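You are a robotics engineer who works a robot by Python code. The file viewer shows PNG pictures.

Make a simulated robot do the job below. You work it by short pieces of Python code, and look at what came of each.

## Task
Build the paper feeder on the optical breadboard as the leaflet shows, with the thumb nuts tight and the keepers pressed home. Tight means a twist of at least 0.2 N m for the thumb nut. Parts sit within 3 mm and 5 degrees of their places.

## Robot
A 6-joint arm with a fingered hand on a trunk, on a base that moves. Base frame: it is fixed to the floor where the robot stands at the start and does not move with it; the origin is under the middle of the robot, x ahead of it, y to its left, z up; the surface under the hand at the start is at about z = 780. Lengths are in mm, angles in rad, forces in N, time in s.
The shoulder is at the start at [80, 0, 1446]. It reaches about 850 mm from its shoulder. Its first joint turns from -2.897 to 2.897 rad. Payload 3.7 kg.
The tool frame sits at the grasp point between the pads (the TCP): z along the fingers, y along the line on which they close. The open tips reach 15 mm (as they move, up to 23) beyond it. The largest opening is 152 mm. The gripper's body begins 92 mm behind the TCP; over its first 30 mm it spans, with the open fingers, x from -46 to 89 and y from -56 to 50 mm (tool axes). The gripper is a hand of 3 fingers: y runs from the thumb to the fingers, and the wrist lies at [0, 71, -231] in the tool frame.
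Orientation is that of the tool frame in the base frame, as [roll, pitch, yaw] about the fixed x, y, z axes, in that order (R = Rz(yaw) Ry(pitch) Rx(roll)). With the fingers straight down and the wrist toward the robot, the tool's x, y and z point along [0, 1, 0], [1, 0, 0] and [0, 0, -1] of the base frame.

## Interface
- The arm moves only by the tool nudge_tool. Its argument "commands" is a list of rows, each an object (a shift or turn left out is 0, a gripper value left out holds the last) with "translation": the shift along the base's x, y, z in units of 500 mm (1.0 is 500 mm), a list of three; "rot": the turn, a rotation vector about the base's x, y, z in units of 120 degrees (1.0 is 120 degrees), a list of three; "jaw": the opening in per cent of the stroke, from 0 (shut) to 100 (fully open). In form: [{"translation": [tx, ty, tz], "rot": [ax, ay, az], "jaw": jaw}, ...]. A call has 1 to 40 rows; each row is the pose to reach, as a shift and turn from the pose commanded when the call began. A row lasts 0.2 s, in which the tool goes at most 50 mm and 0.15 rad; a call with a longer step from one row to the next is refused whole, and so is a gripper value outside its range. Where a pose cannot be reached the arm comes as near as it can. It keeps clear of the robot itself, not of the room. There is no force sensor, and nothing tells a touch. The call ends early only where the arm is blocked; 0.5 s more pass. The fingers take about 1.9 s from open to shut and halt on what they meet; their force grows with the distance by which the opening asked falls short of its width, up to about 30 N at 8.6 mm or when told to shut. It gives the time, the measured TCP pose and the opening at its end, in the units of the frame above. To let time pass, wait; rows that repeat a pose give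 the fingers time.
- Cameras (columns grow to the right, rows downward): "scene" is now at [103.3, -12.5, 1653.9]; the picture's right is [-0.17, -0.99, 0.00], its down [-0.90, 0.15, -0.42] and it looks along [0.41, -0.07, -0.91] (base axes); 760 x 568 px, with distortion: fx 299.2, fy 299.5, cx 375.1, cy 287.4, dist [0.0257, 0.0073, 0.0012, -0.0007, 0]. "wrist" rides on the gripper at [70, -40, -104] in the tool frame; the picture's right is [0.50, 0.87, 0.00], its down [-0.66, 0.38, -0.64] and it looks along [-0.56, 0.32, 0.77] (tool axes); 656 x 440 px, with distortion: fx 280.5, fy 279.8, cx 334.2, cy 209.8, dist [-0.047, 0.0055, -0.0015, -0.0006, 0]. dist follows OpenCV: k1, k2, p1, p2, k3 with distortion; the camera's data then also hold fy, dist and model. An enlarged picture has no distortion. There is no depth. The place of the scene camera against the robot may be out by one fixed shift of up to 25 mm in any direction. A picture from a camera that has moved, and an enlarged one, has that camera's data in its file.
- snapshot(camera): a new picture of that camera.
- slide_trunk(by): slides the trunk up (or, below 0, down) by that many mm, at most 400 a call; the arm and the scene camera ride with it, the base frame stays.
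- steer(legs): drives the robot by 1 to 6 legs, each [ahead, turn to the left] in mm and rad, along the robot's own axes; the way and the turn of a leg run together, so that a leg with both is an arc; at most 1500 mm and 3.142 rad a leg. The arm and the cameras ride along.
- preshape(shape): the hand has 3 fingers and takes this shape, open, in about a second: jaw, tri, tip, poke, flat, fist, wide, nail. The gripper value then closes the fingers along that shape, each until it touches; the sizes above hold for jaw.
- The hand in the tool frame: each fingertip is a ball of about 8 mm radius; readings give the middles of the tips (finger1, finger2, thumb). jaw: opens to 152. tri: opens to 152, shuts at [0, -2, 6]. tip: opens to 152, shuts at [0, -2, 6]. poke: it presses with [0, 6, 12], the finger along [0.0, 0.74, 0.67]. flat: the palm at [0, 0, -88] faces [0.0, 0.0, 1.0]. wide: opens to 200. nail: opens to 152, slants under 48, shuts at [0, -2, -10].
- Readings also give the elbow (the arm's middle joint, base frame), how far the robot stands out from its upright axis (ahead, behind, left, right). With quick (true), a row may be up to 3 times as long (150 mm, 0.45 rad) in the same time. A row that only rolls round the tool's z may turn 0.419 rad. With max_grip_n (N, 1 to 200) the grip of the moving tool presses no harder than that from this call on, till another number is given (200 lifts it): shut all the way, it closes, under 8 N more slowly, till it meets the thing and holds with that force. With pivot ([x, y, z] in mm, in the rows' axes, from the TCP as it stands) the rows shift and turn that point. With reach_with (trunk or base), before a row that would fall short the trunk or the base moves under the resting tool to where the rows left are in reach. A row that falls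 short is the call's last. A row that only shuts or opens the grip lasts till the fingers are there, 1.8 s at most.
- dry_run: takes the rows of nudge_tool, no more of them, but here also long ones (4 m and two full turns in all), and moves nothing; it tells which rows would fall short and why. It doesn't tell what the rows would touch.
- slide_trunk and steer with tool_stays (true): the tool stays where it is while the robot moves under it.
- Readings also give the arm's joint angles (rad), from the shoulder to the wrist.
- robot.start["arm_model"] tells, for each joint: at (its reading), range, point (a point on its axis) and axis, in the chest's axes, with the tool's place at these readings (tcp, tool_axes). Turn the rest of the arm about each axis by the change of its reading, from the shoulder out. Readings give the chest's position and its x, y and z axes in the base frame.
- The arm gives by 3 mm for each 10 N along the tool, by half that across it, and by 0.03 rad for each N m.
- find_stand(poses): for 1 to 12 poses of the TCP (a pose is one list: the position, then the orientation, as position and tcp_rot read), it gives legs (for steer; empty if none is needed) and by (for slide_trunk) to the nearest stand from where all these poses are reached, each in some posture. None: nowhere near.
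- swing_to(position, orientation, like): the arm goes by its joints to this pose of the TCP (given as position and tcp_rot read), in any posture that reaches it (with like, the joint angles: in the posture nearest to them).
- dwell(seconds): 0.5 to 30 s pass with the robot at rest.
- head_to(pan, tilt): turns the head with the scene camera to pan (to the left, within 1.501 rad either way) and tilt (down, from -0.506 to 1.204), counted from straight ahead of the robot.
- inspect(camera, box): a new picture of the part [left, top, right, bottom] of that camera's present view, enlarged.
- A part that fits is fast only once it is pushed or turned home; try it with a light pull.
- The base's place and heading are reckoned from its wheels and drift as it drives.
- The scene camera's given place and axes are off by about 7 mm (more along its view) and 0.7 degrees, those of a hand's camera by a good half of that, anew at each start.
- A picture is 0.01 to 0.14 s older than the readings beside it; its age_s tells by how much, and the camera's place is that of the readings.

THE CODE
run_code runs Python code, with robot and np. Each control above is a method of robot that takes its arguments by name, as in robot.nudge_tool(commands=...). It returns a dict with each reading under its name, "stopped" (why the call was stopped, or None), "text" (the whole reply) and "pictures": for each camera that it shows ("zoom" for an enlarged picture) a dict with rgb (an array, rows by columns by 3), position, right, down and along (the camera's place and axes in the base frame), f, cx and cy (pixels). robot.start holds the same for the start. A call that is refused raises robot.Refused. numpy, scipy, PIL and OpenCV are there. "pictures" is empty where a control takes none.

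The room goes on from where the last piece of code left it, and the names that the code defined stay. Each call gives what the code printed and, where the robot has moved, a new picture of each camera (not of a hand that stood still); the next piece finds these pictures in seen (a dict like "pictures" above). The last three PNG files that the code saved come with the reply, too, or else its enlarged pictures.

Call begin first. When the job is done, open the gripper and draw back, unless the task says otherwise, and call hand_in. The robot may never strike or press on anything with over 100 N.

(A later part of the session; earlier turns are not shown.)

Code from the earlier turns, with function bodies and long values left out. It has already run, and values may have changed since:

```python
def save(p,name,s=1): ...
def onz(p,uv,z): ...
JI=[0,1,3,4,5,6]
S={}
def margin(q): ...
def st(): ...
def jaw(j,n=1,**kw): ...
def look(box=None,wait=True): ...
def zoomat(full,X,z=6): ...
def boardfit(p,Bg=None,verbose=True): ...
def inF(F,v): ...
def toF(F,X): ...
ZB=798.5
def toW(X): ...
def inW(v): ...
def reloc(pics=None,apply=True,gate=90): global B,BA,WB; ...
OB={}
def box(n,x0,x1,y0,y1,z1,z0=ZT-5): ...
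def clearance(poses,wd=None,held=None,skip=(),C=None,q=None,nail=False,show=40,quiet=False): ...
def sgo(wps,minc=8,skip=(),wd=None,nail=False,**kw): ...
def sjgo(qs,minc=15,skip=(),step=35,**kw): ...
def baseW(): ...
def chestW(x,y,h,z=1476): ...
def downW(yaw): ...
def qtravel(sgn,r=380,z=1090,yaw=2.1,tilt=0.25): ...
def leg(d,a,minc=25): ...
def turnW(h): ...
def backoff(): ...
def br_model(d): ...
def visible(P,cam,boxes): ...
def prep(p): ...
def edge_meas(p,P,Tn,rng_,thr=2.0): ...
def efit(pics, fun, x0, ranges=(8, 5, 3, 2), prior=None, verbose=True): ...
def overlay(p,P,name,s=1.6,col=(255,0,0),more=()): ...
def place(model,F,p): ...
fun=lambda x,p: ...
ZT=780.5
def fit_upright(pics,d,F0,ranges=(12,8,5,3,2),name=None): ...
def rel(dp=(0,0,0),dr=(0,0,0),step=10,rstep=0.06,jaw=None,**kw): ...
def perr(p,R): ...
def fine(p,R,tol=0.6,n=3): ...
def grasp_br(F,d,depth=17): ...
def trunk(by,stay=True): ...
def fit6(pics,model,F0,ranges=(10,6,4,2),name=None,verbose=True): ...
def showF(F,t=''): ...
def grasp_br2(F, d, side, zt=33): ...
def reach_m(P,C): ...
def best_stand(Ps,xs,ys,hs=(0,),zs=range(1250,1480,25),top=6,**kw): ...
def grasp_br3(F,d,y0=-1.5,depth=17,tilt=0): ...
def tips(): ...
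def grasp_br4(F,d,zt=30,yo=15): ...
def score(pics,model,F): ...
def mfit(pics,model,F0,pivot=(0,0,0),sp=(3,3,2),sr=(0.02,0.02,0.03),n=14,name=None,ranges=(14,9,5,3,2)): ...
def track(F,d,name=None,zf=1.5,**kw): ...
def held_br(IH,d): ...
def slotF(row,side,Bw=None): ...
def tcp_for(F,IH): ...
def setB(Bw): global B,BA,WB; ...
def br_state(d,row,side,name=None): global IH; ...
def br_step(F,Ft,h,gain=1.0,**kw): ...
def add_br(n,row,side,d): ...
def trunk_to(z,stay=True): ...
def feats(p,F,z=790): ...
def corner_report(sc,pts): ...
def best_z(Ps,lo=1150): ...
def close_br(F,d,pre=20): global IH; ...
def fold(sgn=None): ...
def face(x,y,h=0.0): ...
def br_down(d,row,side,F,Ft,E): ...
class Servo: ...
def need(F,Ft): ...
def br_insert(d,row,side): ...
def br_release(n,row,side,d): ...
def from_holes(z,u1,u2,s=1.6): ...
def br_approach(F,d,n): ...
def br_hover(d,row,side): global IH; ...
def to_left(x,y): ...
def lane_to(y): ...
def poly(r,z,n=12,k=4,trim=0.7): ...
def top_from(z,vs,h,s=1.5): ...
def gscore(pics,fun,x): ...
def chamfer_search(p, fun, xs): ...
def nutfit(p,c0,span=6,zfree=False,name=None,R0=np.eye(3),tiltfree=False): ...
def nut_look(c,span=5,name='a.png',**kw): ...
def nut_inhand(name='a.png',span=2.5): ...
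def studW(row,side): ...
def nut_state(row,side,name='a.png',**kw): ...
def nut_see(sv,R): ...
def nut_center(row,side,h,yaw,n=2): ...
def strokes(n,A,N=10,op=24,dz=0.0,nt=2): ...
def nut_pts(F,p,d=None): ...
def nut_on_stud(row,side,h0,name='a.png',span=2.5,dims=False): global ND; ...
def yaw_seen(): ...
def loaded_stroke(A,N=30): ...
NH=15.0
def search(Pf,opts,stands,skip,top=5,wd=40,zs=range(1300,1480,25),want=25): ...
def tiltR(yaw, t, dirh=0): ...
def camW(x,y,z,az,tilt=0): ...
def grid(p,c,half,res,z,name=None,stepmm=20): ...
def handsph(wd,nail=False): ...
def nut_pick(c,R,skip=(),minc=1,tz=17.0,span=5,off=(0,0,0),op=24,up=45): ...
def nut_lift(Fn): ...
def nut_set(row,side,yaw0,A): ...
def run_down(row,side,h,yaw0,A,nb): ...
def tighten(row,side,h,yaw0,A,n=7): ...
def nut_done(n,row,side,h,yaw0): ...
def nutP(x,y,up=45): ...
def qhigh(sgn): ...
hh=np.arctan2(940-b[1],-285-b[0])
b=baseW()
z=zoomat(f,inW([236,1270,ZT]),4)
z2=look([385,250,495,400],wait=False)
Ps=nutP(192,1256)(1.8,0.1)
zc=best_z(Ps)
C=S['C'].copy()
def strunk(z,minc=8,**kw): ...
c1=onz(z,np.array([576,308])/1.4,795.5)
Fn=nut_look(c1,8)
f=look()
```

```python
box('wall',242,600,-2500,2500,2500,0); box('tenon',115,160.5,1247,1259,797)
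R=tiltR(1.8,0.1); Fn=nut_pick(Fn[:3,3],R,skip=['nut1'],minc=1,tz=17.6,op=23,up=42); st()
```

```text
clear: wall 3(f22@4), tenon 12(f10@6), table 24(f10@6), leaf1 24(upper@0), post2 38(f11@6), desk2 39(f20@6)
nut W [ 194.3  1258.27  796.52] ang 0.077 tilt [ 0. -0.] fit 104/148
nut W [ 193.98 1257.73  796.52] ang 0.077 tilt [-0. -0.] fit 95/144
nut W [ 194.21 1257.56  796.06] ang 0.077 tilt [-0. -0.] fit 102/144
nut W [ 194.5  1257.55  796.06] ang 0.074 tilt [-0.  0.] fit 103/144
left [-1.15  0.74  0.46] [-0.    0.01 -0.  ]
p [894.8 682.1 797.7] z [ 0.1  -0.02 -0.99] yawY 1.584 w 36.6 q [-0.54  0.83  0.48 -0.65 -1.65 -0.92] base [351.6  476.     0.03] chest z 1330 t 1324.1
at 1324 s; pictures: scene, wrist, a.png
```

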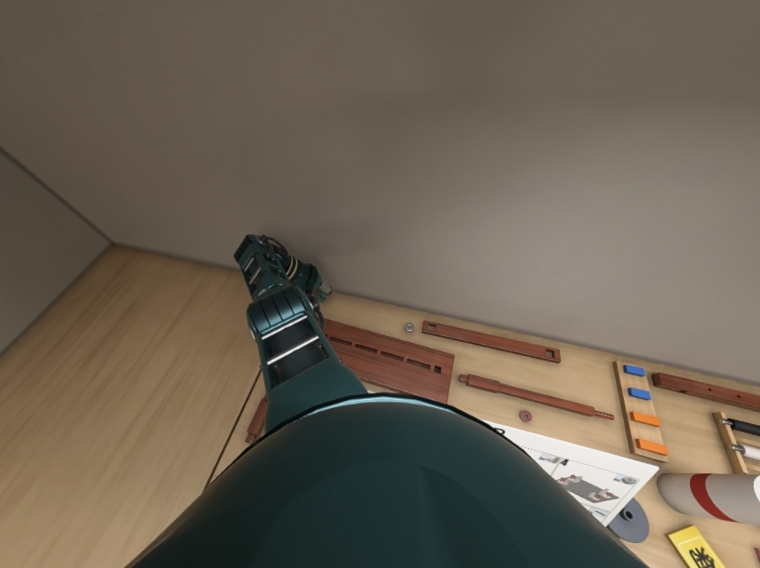

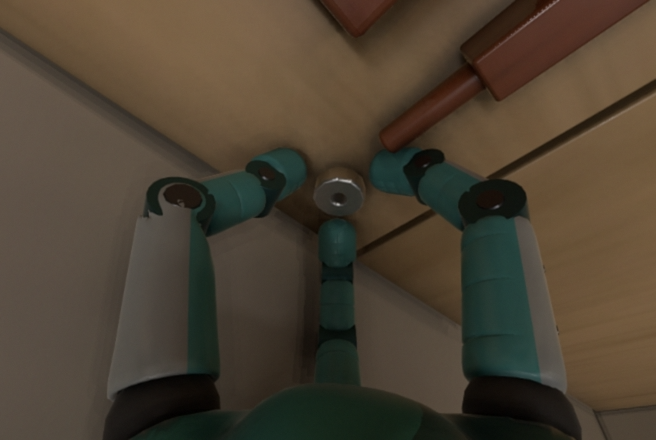

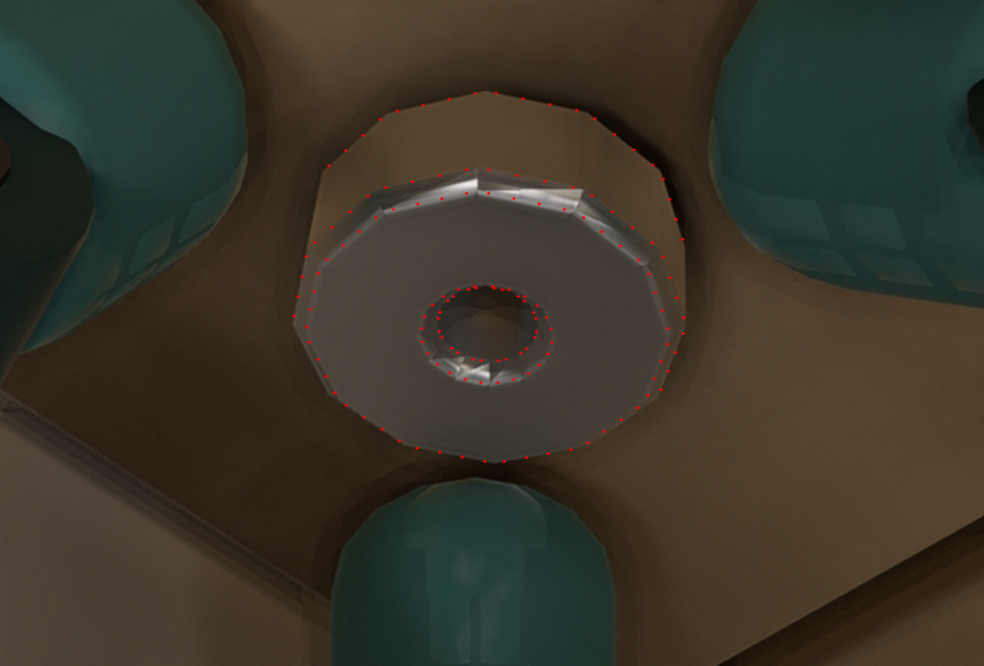

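```python
import inspect as _ins
names=['nut_pick','nut_lift','nut_set','nut_state','nut_on_stud','nut_center','strokes','run_down','loaded_stroke','tighten','nut_done','nut_look','nutfit','go','sgo','sjgo','rel','perr','fine','jaw','strunk','trunk_to','fold','qtravel','qhigh','backoff','lane_to','face','to_left','turnW','leg','reloc','clearance','check','search','best_stand','best_z','tiltR','camW','downW','look','zoomat','grid','ortho','efit','fit6','mfit','overlay','box','cyl','seg','circ','poly','place','boardfit','slotF','studW','tri','onz','projf','ray','save','zoom','snap','nutP','aik','qof','margin','reach_m','dense','jposes','tips','inW','toW','fixs']
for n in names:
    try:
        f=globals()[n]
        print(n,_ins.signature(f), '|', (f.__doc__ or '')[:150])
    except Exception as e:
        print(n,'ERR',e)
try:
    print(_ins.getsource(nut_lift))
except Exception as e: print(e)
st()
print(OB.keys())
```

```text
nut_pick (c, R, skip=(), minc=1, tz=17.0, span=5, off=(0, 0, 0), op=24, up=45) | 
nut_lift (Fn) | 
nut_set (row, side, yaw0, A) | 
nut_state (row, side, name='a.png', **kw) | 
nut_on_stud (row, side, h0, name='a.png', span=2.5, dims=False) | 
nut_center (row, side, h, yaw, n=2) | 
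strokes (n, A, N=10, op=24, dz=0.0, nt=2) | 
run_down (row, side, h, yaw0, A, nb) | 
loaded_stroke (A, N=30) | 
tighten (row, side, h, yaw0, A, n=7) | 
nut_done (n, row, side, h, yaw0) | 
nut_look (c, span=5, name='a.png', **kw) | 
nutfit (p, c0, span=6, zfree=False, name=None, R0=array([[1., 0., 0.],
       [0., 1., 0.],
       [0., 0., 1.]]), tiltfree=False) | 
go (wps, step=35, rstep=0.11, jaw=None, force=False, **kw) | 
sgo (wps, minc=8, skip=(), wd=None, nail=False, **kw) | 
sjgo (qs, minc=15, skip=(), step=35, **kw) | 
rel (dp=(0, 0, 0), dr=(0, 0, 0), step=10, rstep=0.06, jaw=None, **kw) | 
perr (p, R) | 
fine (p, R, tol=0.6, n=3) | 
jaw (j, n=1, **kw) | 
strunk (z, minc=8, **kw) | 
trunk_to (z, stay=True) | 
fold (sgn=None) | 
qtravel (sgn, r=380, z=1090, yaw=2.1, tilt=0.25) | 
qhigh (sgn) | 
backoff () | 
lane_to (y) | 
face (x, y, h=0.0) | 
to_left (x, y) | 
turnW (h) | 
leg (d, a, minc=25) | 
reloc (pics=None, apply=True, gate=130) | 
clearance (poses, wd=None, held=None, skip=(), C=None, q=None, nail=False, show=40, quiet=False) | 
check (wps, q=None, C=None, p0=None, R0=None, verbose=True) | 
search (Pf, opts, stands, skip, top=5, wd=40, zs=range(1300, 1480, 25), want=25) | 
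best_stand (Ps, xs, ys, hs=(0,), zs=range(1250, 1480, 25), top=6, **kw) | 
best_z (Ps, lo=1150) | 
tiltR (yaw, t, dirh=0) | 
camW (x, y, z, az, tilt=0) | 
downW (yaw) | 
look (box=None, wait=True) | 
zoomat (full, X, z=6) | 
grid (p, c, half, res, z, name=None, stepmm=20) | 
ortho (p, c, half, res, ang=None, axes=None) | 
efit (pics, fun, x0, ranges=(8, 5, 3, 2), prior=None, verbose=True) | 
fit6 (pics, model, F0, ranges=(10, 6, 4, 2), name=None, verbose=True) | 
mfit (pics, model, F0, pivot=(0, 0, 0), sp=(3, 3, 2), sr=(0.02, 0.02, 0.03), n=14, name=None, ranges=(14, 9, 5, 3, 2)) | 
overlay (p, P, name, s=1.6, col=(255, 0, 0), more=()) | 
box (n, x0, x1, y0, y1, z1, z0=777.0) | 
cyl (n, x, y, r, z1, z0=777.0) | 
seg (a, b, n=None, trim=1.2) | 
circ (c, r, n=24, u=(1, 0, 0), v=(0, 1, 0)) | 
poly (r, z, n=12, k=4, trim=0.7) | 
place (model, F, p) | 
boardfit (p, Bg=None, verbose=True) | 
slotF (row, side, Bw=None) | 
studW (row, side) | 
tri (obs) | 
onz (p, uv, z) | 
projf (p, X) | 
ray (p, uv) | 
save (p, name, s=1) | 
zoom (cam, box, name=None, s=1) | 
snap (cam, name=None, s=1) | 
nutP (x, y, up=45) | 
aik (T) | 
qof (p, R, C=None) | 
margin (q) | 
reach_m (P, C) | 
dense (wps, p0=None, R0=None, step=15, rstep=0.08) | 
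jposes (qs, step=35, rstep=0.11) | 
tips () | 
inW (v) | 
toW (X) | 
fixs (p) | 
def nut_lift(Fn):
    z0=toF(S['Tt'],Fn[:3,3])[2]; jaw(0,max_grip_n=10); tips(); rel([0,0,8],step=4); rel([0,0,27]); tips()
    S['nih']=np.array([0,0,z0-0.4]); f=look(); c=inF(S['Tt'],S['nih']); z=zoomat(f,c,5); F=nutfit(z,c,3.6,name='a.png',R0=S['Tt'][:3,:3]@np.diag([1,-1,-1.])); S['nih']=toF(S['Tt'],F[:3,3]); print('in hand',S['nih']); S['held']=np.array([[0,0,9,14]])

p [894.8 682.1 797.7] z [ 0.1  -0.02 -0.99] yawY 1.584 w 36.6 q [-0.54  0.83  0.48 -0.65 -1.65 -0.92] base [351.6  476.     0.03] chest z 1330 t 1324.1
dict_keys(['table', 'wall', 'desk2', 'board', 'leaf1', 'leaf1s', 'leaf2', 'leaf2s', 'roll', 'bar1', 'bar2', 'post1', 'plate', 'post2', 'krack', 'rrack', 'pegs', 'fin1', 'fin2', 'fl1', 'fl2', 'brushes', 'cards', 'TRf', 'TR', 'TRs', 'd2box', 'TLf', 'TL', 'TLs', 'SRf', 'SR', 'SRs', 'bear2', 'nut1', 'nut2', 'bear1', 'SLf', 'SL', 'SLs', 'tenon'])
at 1324 s; pictures: none, as the robot has not moved
```

```python
print(toW(Fn[:3,3]))
nut_lift(Fn)
f=look(); c=inF(S['Tt'],S['nih']); z=zoomat(f,c,5)
R0=S['Tt'][:3,:3]@np.diag([1,-1,-1.])
F=nutfit(z,c,2,name='b.png',R0=R0,tiltfree=True); print(toF(S['Tt'],F[:3,3]))
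save(z,'c.png',1.5)
```

```text
[ 194.5  1257.55  796.06]
22.0 [[16.8, 10.2, 5.9], [-15.4, 9.6, 4.6], [-0.1, -18.2, 5.6]]
22.0 [[16.8, 10.2, 5.9], [-15.4, 9.6, 4.6], [-0.1, -18.2, 5.6]]
nut W [ 195.22 1257.6   832.32] ang 0.506 tilt [ 0. -0.] fit 54/144
in hand [0.78 0.84 1.63]
nut W [ 195.22 1257.46  832.28] ang 0.060 tilt [-0.03 -0.06] fit 71/144
[0.86 0.71 1.63]
at 1329 s; pictures: scene, wrist, a.png, b.png, c.png
```

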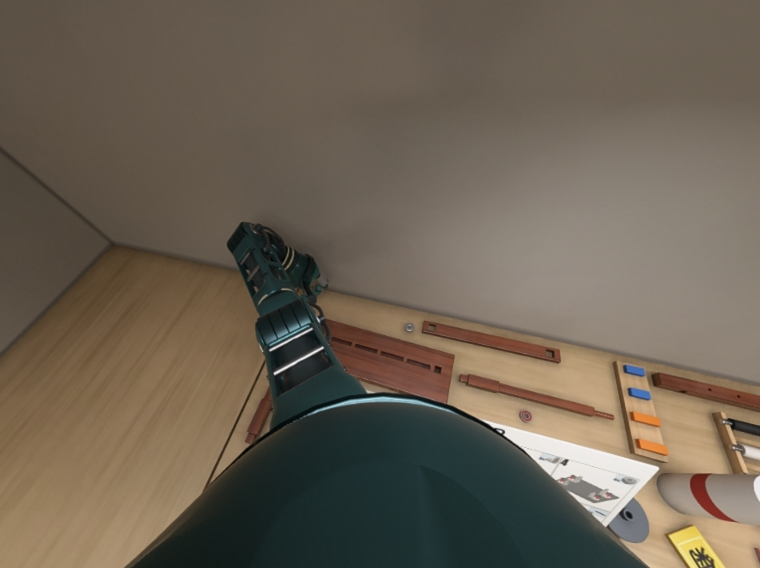

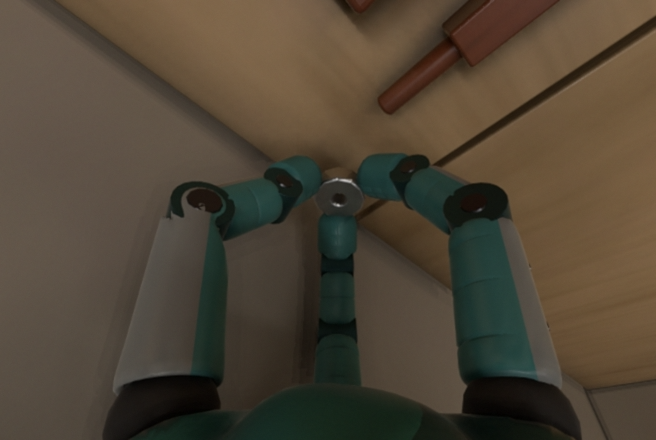

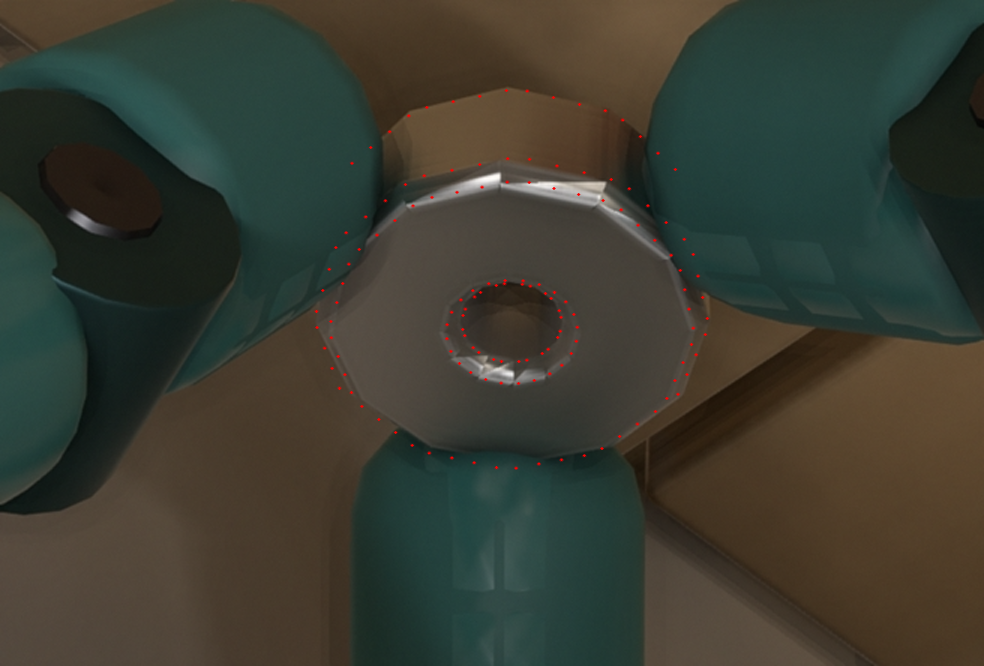

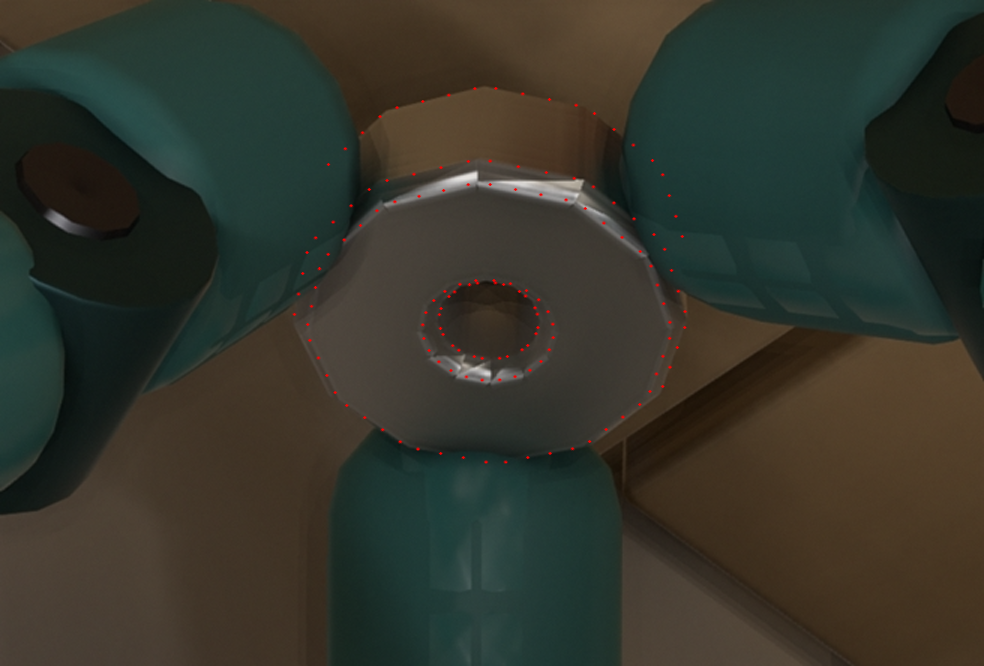

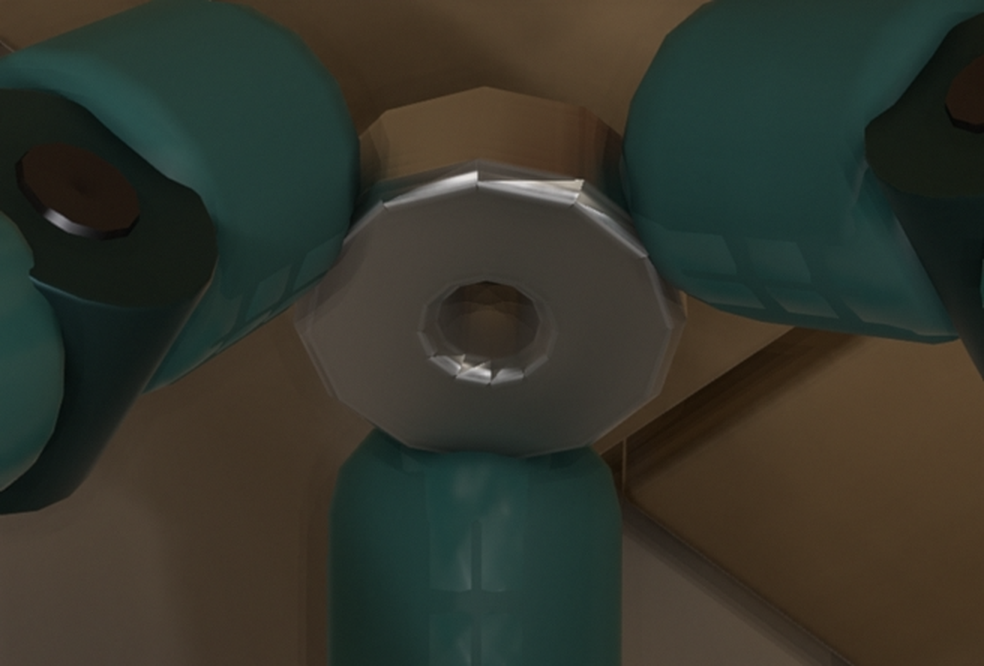

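```python
OB.pop('nut1')
sgo([(inW([165,1250,900]),tiltR(2.1,.1))],minc=2); strunk(1400)
sgo([(inW([150,1230,1000]),tiltR(2.4,.1))]); strunk(1476)
sgo([(inW([140,1180,1130]),tiltR(2.6,.3))]); sjgo([qhigh(1)])
print(S['w']); backoff(); fold(1); print(baseW())
```

```text
clear: wall 10(f22@0), leaf1 19(upper@4), tenon 37(f10@0)
clear: leaf1 20(fore@6)
clear: 
clear: leaf1 27(fore@6)
22.0
clear: 
[-629.49  851.97    0.25]
at 1343 s; pictures: scene, wrist
```

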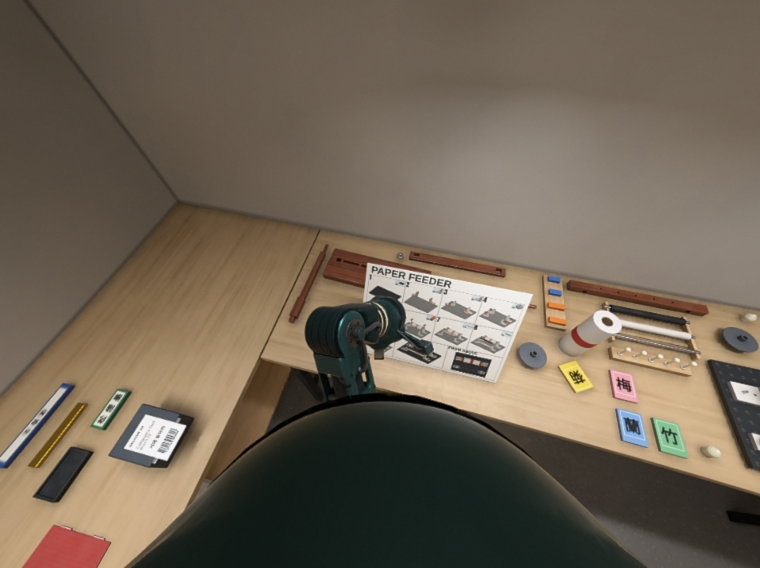

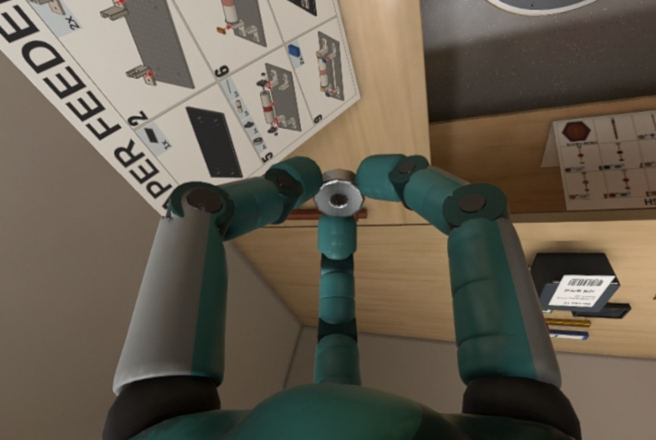

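```python
s_=studW(-75,'R'); A=0.21
Ps=[(inW(s_+[0,0,dz]),downW(np.pi/2+dy)) for dz in (4,25) for dy in (-A,A)]+[(inW(s_+[0,0,110]),downW(np.pi/2))]
o=best_stand(Ps,[-570,-520,-480,-450],[-200,-150,-100,-50,0],skip=['TRs','TRf'],wd=36)
s_=studW(-75,'L')
Ps=[(inW(s_+[0,0,dz]),downW(-np.pi/2+dy)) for dz in (4,25) for dy in (-A,A)]+[(inW(s_+[0,0,110]),downW(-np.pi/2))]
o=best_stand(Ps,[-570,-520,-480,-450],[-320,-270,-220,-170,-120],skip=['TLs','TLf'],wd=36)
lane_to(-100); print(baseW())
```

```text
[   0.53 -480.      0.      0.   1425.  ] [ 0.69  0.49  0.89 -0.69 -1.12 -1.82]
clear: TR 3(f22@1), board 12(f10@0), table 29(f10@0), brushes 36(th0@0)
[   0.52 -520.      0.      0.   1375.  ] [ 0.64  0.57  0.94 -0.66 -1.25 -1.87]
clear: TR 3(f22@1), board 12(f10@0), table 29(f10@0), brushes 36(th0@0)
[   0.52 -480.      0.      0.   1400.  ] [ 0.69  0.46  1.04 -0.66 -1.21 -1.9 ]
clear: TR 3(f22@1), board 12(f10@0), table 29(f10@0), brushes 36(th0@0)
[   0.51 -520.    -50.      0.   1425.  ] [ 0.55  0.5   0.86 -0.71 -1.2  -1.69]
clear: TR 3(f22@1), board 12(f10@0), table 29(f10@0), brushes 36(th0@0)
[   0.49 -520.    -50.      0.   1400.  ] [ 0.55  0.47  1.01 -0.68 -1.29 -1.78]
clear: TR 3(f22@1), board 12(f10@0), table 29(f10@0), brushes 36(th0@0)
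[   0.49 -480.      0.      0.   1375.  ] [ 0.69  0.44  1.16 -0.63 -1.29 -1.97]
clear: TR 3(f22@1), board 12(f10@0), table 29(f10@0), brushes 36(th0@0)
[   0.52 -520.   -320.      0.   1425.  ] [-0.57  0.39  1.06  0.58 -0.99  2.15]
clear: TL 3(f12@0), board 12(f10@0), table 29(f10@0), pegs 39(th1@0)
[   0.48 -520.   -320.      0.   1400.  ] [-0.57  0.37  1.19  0.54 -1.09  2.21]
clear: TL 3(f12@0), board 12(f10@0), table 29(f10@0), pegs 39(th1@0)
[   0.47 -570.   -320.      0.   1375.  ] [-0.51  0.52  1.04  0.57 -1.11  2.15]
clear: TL 3(f12@0), board 12(f10@0), table 29(f10@0), pegs 39(th1@0)
[   0.45 -520.   -270.      0.   1450.  ] [-0.46  0.32  1.07  0.64 -1.01  2.  ]
clear: TL 3(f12@0), board 12(f10@0), table 29(f10@0), pegs 39(th1@0)
[   0.44 -570.   -270.      0.   1400.  ] [-0.41  0.44  1.06  0.61 -1.13  2.03]
clear: TL 3(f12@0), board 12(f10@0), table 29(f10@0), pegs 39(th1@0)
[   0.44 -520.   -270.      0.   1425.  ] [-0.46  0.3   1.2   0.6  -1.1   2.08]
clear: TL 3(f12@0), board 12(f10@0), table 29(f10@0), pegs 39(th1@0)
[-610.8   -58.52   -1.54]
at 1354 s; pictures: scene, wrist
```

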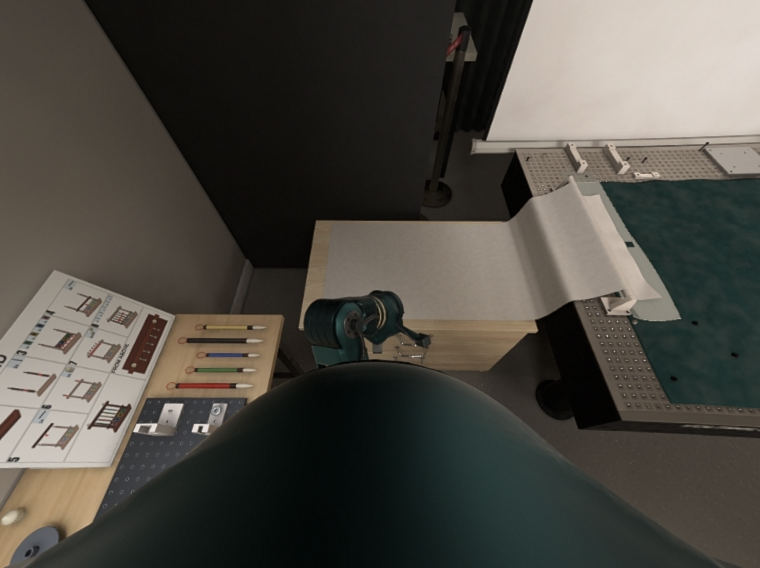

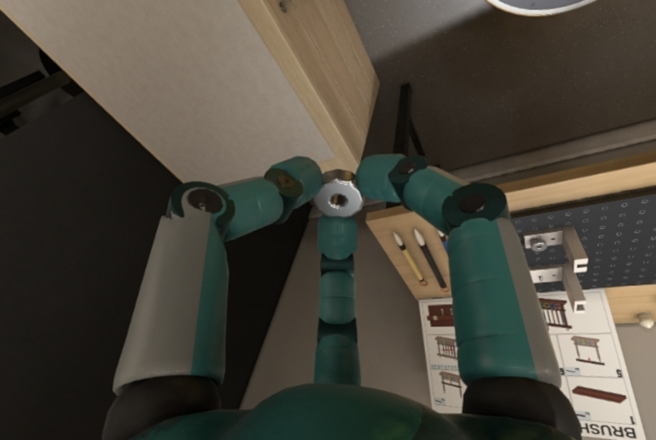

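```python
face(-510,-50)
R=downW(np.pi/2)
zc=best_z([(inW([-137.5,-187.5,z]),R) for z in (815,960)])
sgo([(inW([-137.5,-187.5,980]),R)]); strunk(zc)
sgo([(inW([-137.5,-187.5,900]),R)])
f=look(); setB(boardfit(f)); f=fine(inW([-137.5,-187.5,850]),downW(np.pi/2),n=2,tol=1)
c=inF(S['Tt'],S['nih']); z=zoomat(f,c,5); F=nutfit(z,c,2,name='a.png',R0=S['Tt'][:3,:3]@np.diag([1,-1,-1.]),tiltfree=True); print(toF(S['Tt'],F[:3,3]))
```

```text
reloc: 475 of 1378, turn 0.0084, shift [21.12 41.07] at [-53. 169.] spread [135. 407.]
reloc: 653 of 1666, turn 0.0003, shift [-4.19 -0.42] at [-61. 130.] spread [146. 426.]
base W [-510.97  -94.69   -0.01]
trunk best 1458 0.17
clear: 
clear: 
board: n 67 rms 0.08 shift [ 0.5   0.05 -1.22] rot [-0.45 -1.04  0.07]
fine 2 [ 0.55  0.29 -0.84] [5.24 1.41 0.29]
nut W [-137.81 -187.07  849.21] ang 0.049 tilt [-0.02 -0.05] fit 79/147
[-0.17  0.84  1.63]
at 1370 s; pictures: scene, wrist, a.png
```

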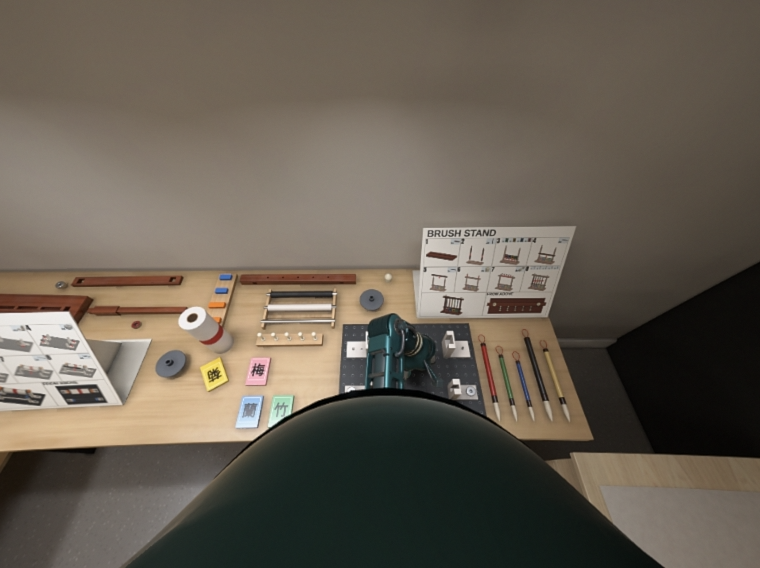

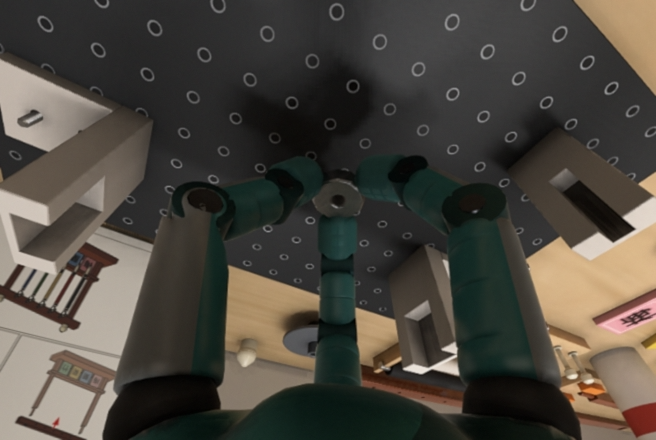

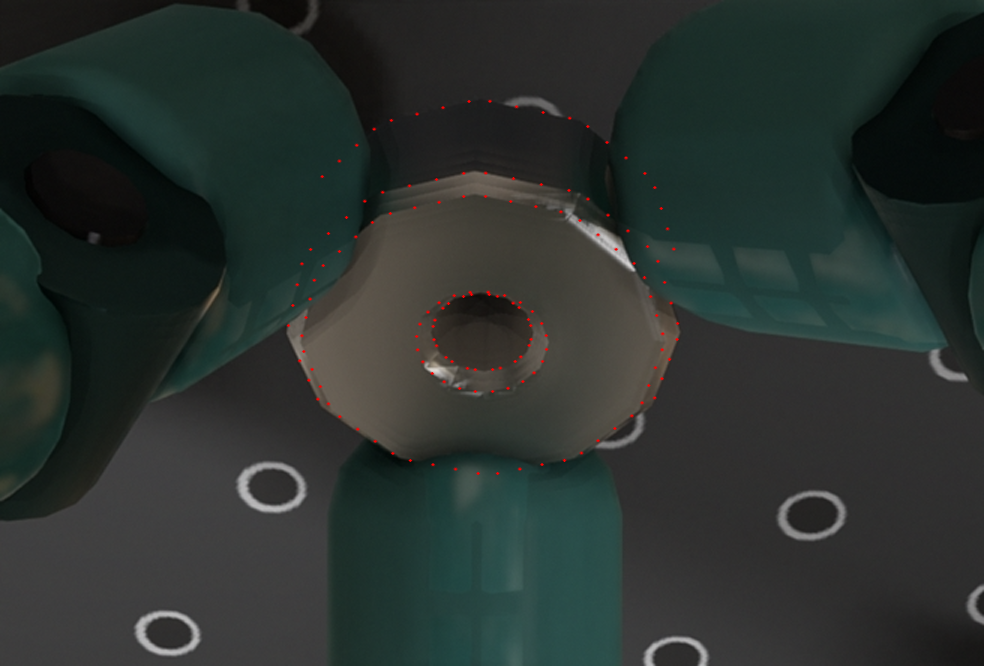

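```python
rel([0,0,-28],step=8); f=look(); c=inF(S['Tt'],S['nih']); dz=ZB+NH+0.7-toW(c)[2]; print(dz); rel([0,0,dz],step=3)
jaw(24); S['held']=None
c=inF(look()['Tt'],S['nih']); c[2]=ZB+NH
Fn=nut_look(c,3)
R=downW(np.pi/2); G=lambda c: c+[0,0,17-6-NH]-6*R[:,2]
sv=Servo(); sv.see(*perr(G(Fn[:3,3]),R)); sv.move(); Fn=nut_look(Fn[:3,3],2); print(perr(G(Fn[:3,3]),R))
nut_lift(Fn)
f=look(); c=inF(S['Tt'],S['nih']); z=zoomat(f,c,5); F=nutfit(z,c,2,name='a.png',R0=S['Tt'][:3,:3]@np.diag([1,-1,-1.]),tiltfree=True); print(toF(S['Tt'],F[:3,3]))
```

```text
-7.116006445804146
nut W [-137.62 -186.04  813.  ] ang 0.366 tilt [ 0. -0.] fit 121/144
nut W [-137.91 -186.33  813.46] ang 0.367 tilt [ 0. -0.] fit 122/144
(array([-0.19,  1.14, -0.44]), array([-0., -0., -0.]))
21.5 [[16.4, 10.0, 6.0], [-15.9, 8.9, 6.1], [0.5, -19.6, 5.8]]
21.5 [[16.4, 10.0, 6.0], [-15.9, 8.9, 6.1], [0.7, -18.1, 5.7]]
nut W [-139.24 -186.36  849.35] ang 0.051 tilt [-0.  0.] fit 80/144
in hand [1.14 0.52 2.04]
nut W [-139.23 -186.55  849.17] ang 0.055 tilt [-0.01  0.01] fit 88/144
[1.11 0.54 2.05]
at 1381 s; pictures: scene, wrist, a.png
```

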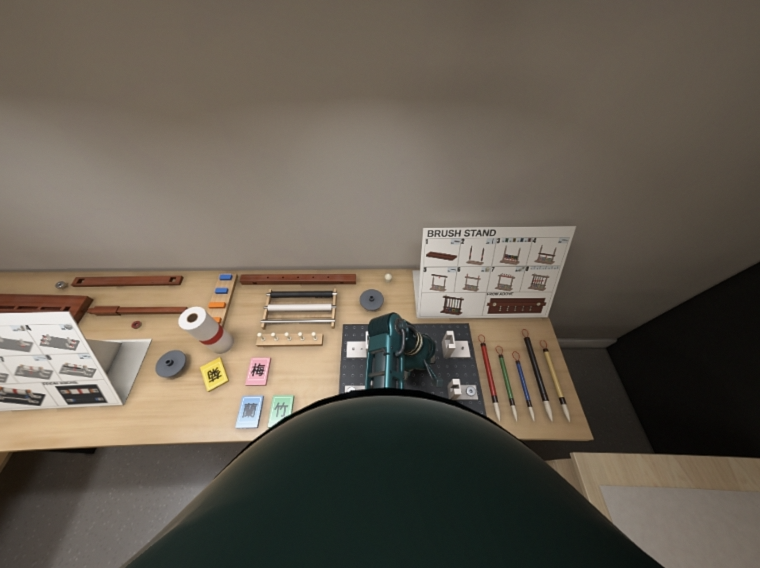

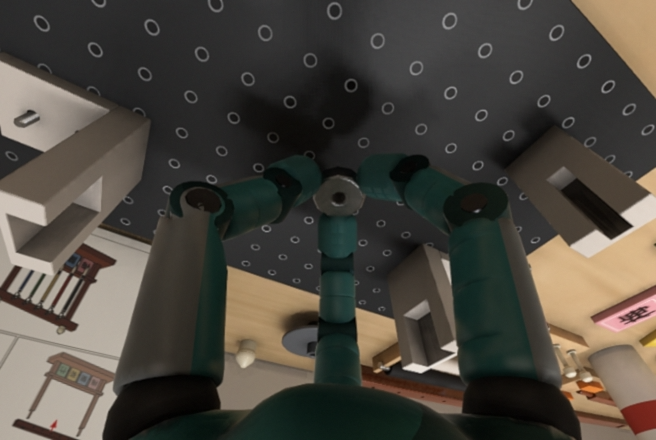

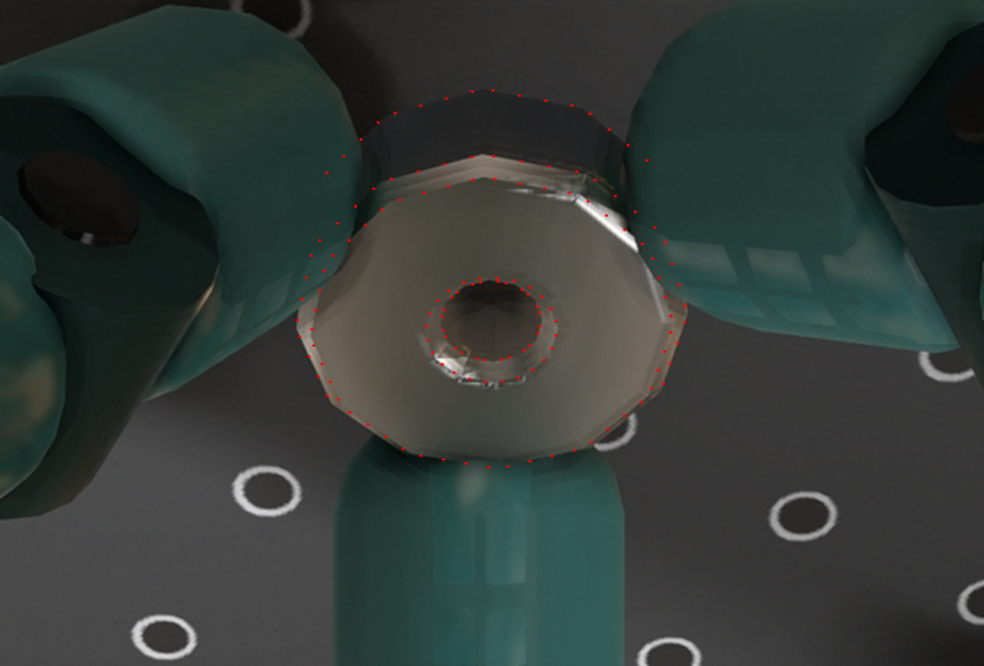

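```python
sgo([(inW([-137.5,-187.5,935]),downW(np.pi/2))])
s_=studW(-75,'R')
for a in (0,0.15,0.2,0.25): print(a,end=' '); clearance([(inW(s_+[0,0,dz]),downW(np.pi/2+a)) for dz in (6,15,25,45,65)],wd=37,skip=['TRs','TRf'],show=12)
A=0.21
h=nut_set(-75,'R',np.pi/2,A)
```

```text
clear: 
0 clear: 
0.15 clear: TR 6(f22@0)
0.2 clear: TR 3(f22@0)
0.25 clear: TR 1(f22@0)
board: n 70 rms 0.06 shift [-0.54 -0.13 -0.72] rot [0.15 0.05 0.42]
trunk best 1458 0.46
clear: TR 27(held@8)
board: n 70 rms 0.05 shift [-0.28 -0.47 -0.79] rot [-0.45  0.95 -0.32]
fine 1 [-2.34 -2.65  1.26] [3.28 1.72 0.59]
nut W [ -75.5  -347.    844.79] ang 0.057 tilt [0. 0.] fit 81/144
nut W [ -75.64 -346.97  844.82] ang 0.063 tilt [0. 0.] fit 81/144
   nut top rel. stud foot [-0.98  3.08 47.17] in hand [0.69 0.8  2.04] tcp [-0.28  2.27 49.21]
nut W [ -72.73 -350.8   839.64] ang 0.055 tilt [ 0. -0.] fit 74/144
   nut top rel. stud foot [ 1.38 -0.56 41.64] in hand [0.76 0.77 2.04] tcp [ 2.23 -1.23 43.68]
nut W [ -74.71 -348.82  837.69] ang 0.049 tilt [ 0. -0.] fit 79/144
   nut top rel. stud foot [-0.14  0.92 40.23] in hand [0.63 0.79 2.04] tcp [ 0.59  0.22 42.27]
nut W [ -74.52 -348.76  837.69] ang 0.060 tilt [ 0. -0.] fit 79/144
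   nut top rel. stud foot [ 0.08  0.97 40.26] in hand [0.5  0.88 2.04] tcp [ 0.68  0.16 42.3 ]
nut W [ -74.28 -350.13  835.12] ang 0.056 tilt [ 0. -0.] fit 80/144
   nut top rel. stud foot [ 0.14 -0.25 37.05] in hand [0.64 0.86 2.04] tcp [ 0.87 -1.03 39.09]
cmd 36
nut W [ -73.87 -350.48  831.96] ang 0.050 tilt [ 0. -0.] fit 80/144
   nut top rel. stud foot [ 0.34 -0.29 33.67] in hand [0.85 0.93 2.04] tcp [ 1.28 -1.11 35.72]
cmd 33
nut W [ -73.9  -349.25  829.13] ang 0.047 tilt [ 0. -0.] fit 78/144
   nut top rel. stud foot [ 0.24  0.49 31.17] in hand [0.84 0.82 2.04] tcp [ 1.17 -0.22 33.22]
cmd 30
nut W [ -74.84 -349.54  827.29] ang 0.055 tilt [ 0. -0.] fit 88/144
   nut top rel. stud foot [-0.17  0.08 29.33] in hand [0.97 0.55 1.3 ] tcp [ 0.85 -0.34 30.63]
cmd 27.5
at 1399 s; pictures: scene, wrist, a.png
```

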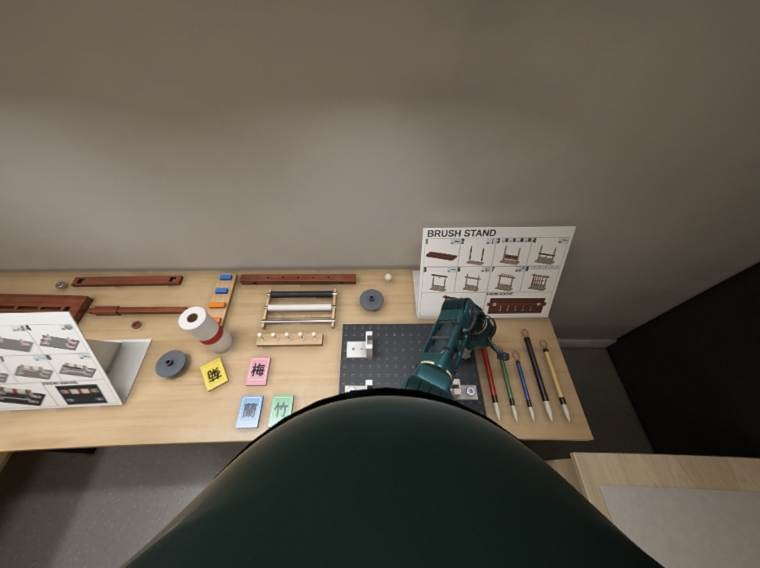

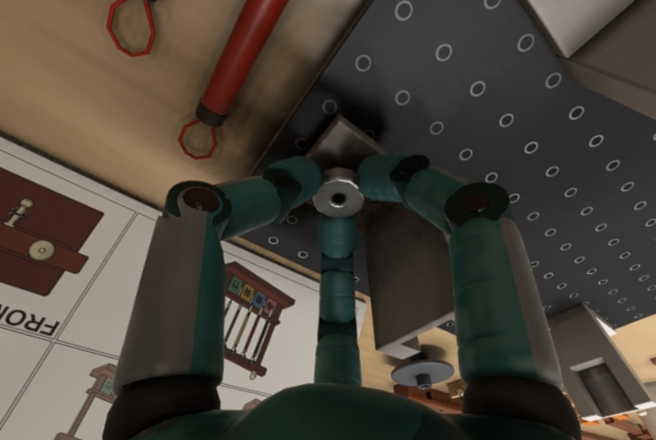

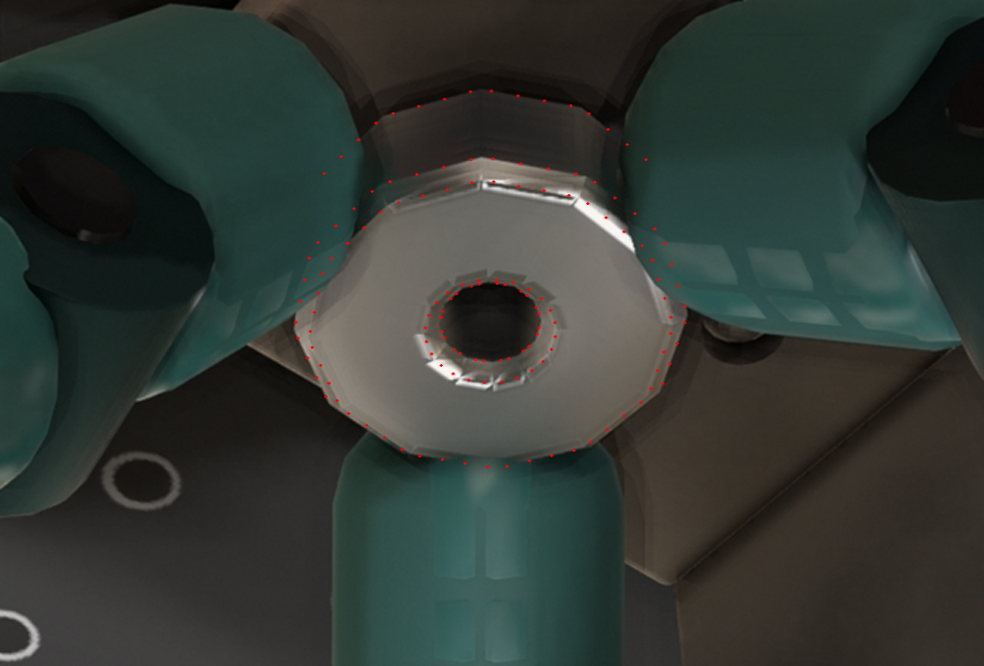

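```python
row,side,yaw0,A=-75,'R',np.pi/2,0.19
rel([0,0,1]); jaw(24); S['held']=None; h,a,s3,Bw=nut_on_stud(row,side,29.2); nut_center(row,side,h,yaw0+A,2)
def run_down(row,side,h,yaw0,A,nb):
    for k in range(nb):
        h0=h; nut_center(row,side,max(h-0.3,25.0),yaw0+A,1); strokes(5,A,dz=-0.05); strokes(5,A,dz=-0.05); h,a,s3,Bw=nut_on_stud(row,side,h-0.35,span=1.4)
        if h0-h<0.2 and h<25.8: break
    return h
h=run_down(row,side,h,yaw0,A,3)
```

```text
nut h 29.39 ang 0.181 xy [-0.18  0.05] fit 120/144 | tcp [-0.23  0.58 30.64] yaw 1.695
nut h 28.83 ang 0.314 xy [-0.17  0.03] fit 118/148 | tcp [ 0.31 -2.43 31.06] yaw 1.758
nut h 28.31 ang 0.198 xy [-0.18  0.04] fit 123/144 | tcp [ 0.08  0.95 30.83] yaw 1.758
nut h 27.82 ang 0.426 xy [-0.16  0.04] fit 117/144 | tcp [-0.2   0.22 30.69] yaw 1.762
at 1508 s; pictures: scene, wrist, a.png
```

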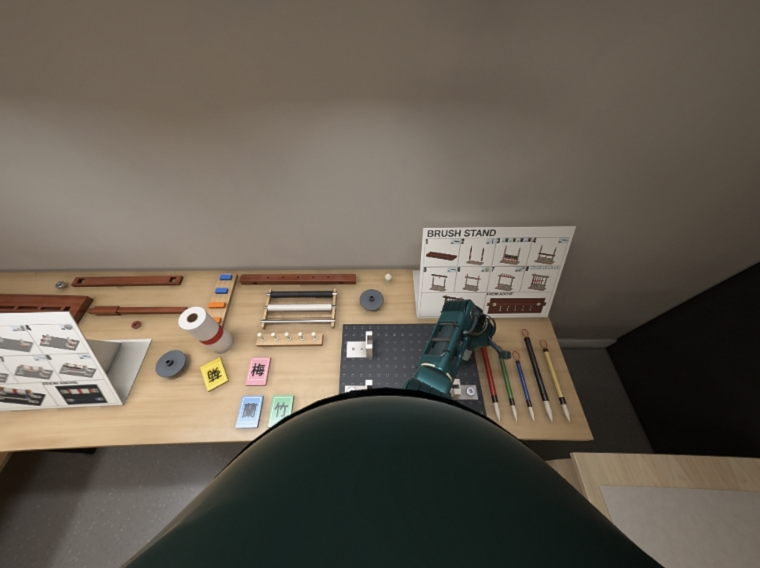

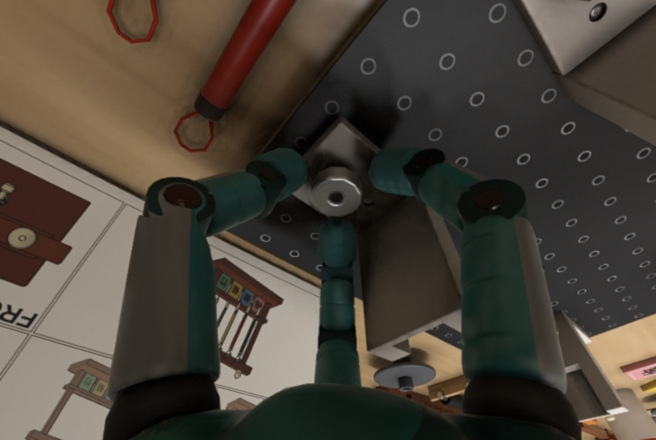

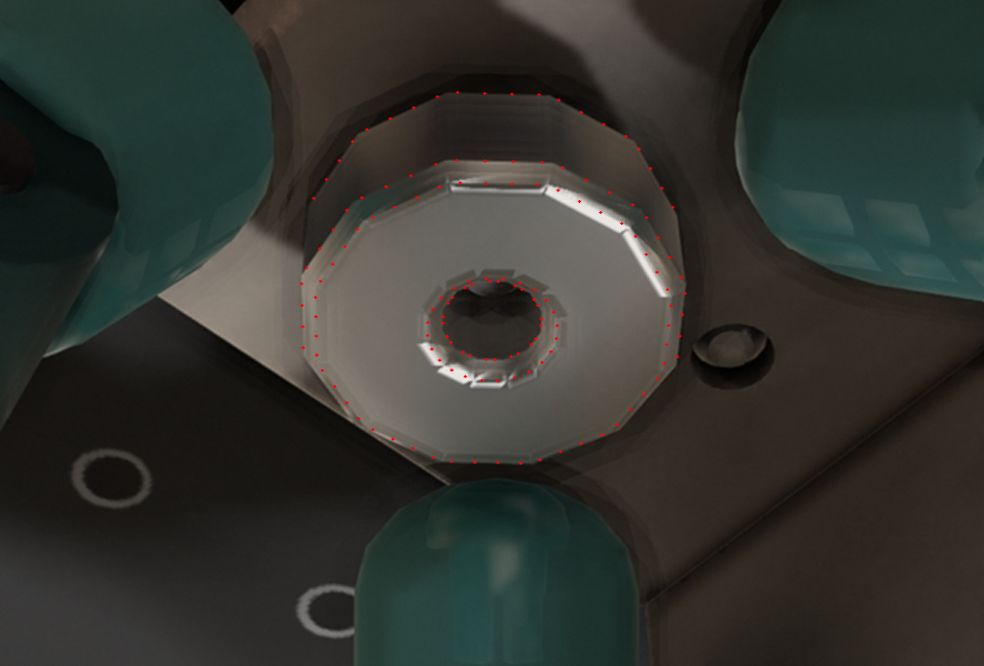

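```python
h=run_down(row,side,h,yaw0,A,7)
```

```text
nut h 27.36 ang 0.258 xy [-0.19  0.03] fit 118/144 | tcp [-0.47  0.35 30.05] yaw 1.763
nut h 26.75 ang 0.469 xy [-0.17  0.04] fit 118/144 | tcp [ 0.6  -1.16 29.69] yaw 1.762
nut h 26.26 ang 0.190 xy [-0.19  0.04] fit 116/144 | tcp [-0.86  0.33 28.25] yaw 1.758
nut h 25.64 ang 0.423 xy [-0.15  0.04] fit 113/144 | tcp [-0.15 -0.01 27.66] yaw 1.766
nut h 25.37 ang 0.340 xy [-0.17  0.04] fit 113/144 | tcp [ 0.12  0.37 28.69] yaw 1.761
nut h 25.30 ang 0.017 xy [-0.17  0.05] fit 117/144 | tcp [ 0.51 -0.38 27.96] yaw 1.761
at 1714 s; pictures: scene, wrist, a.png
```

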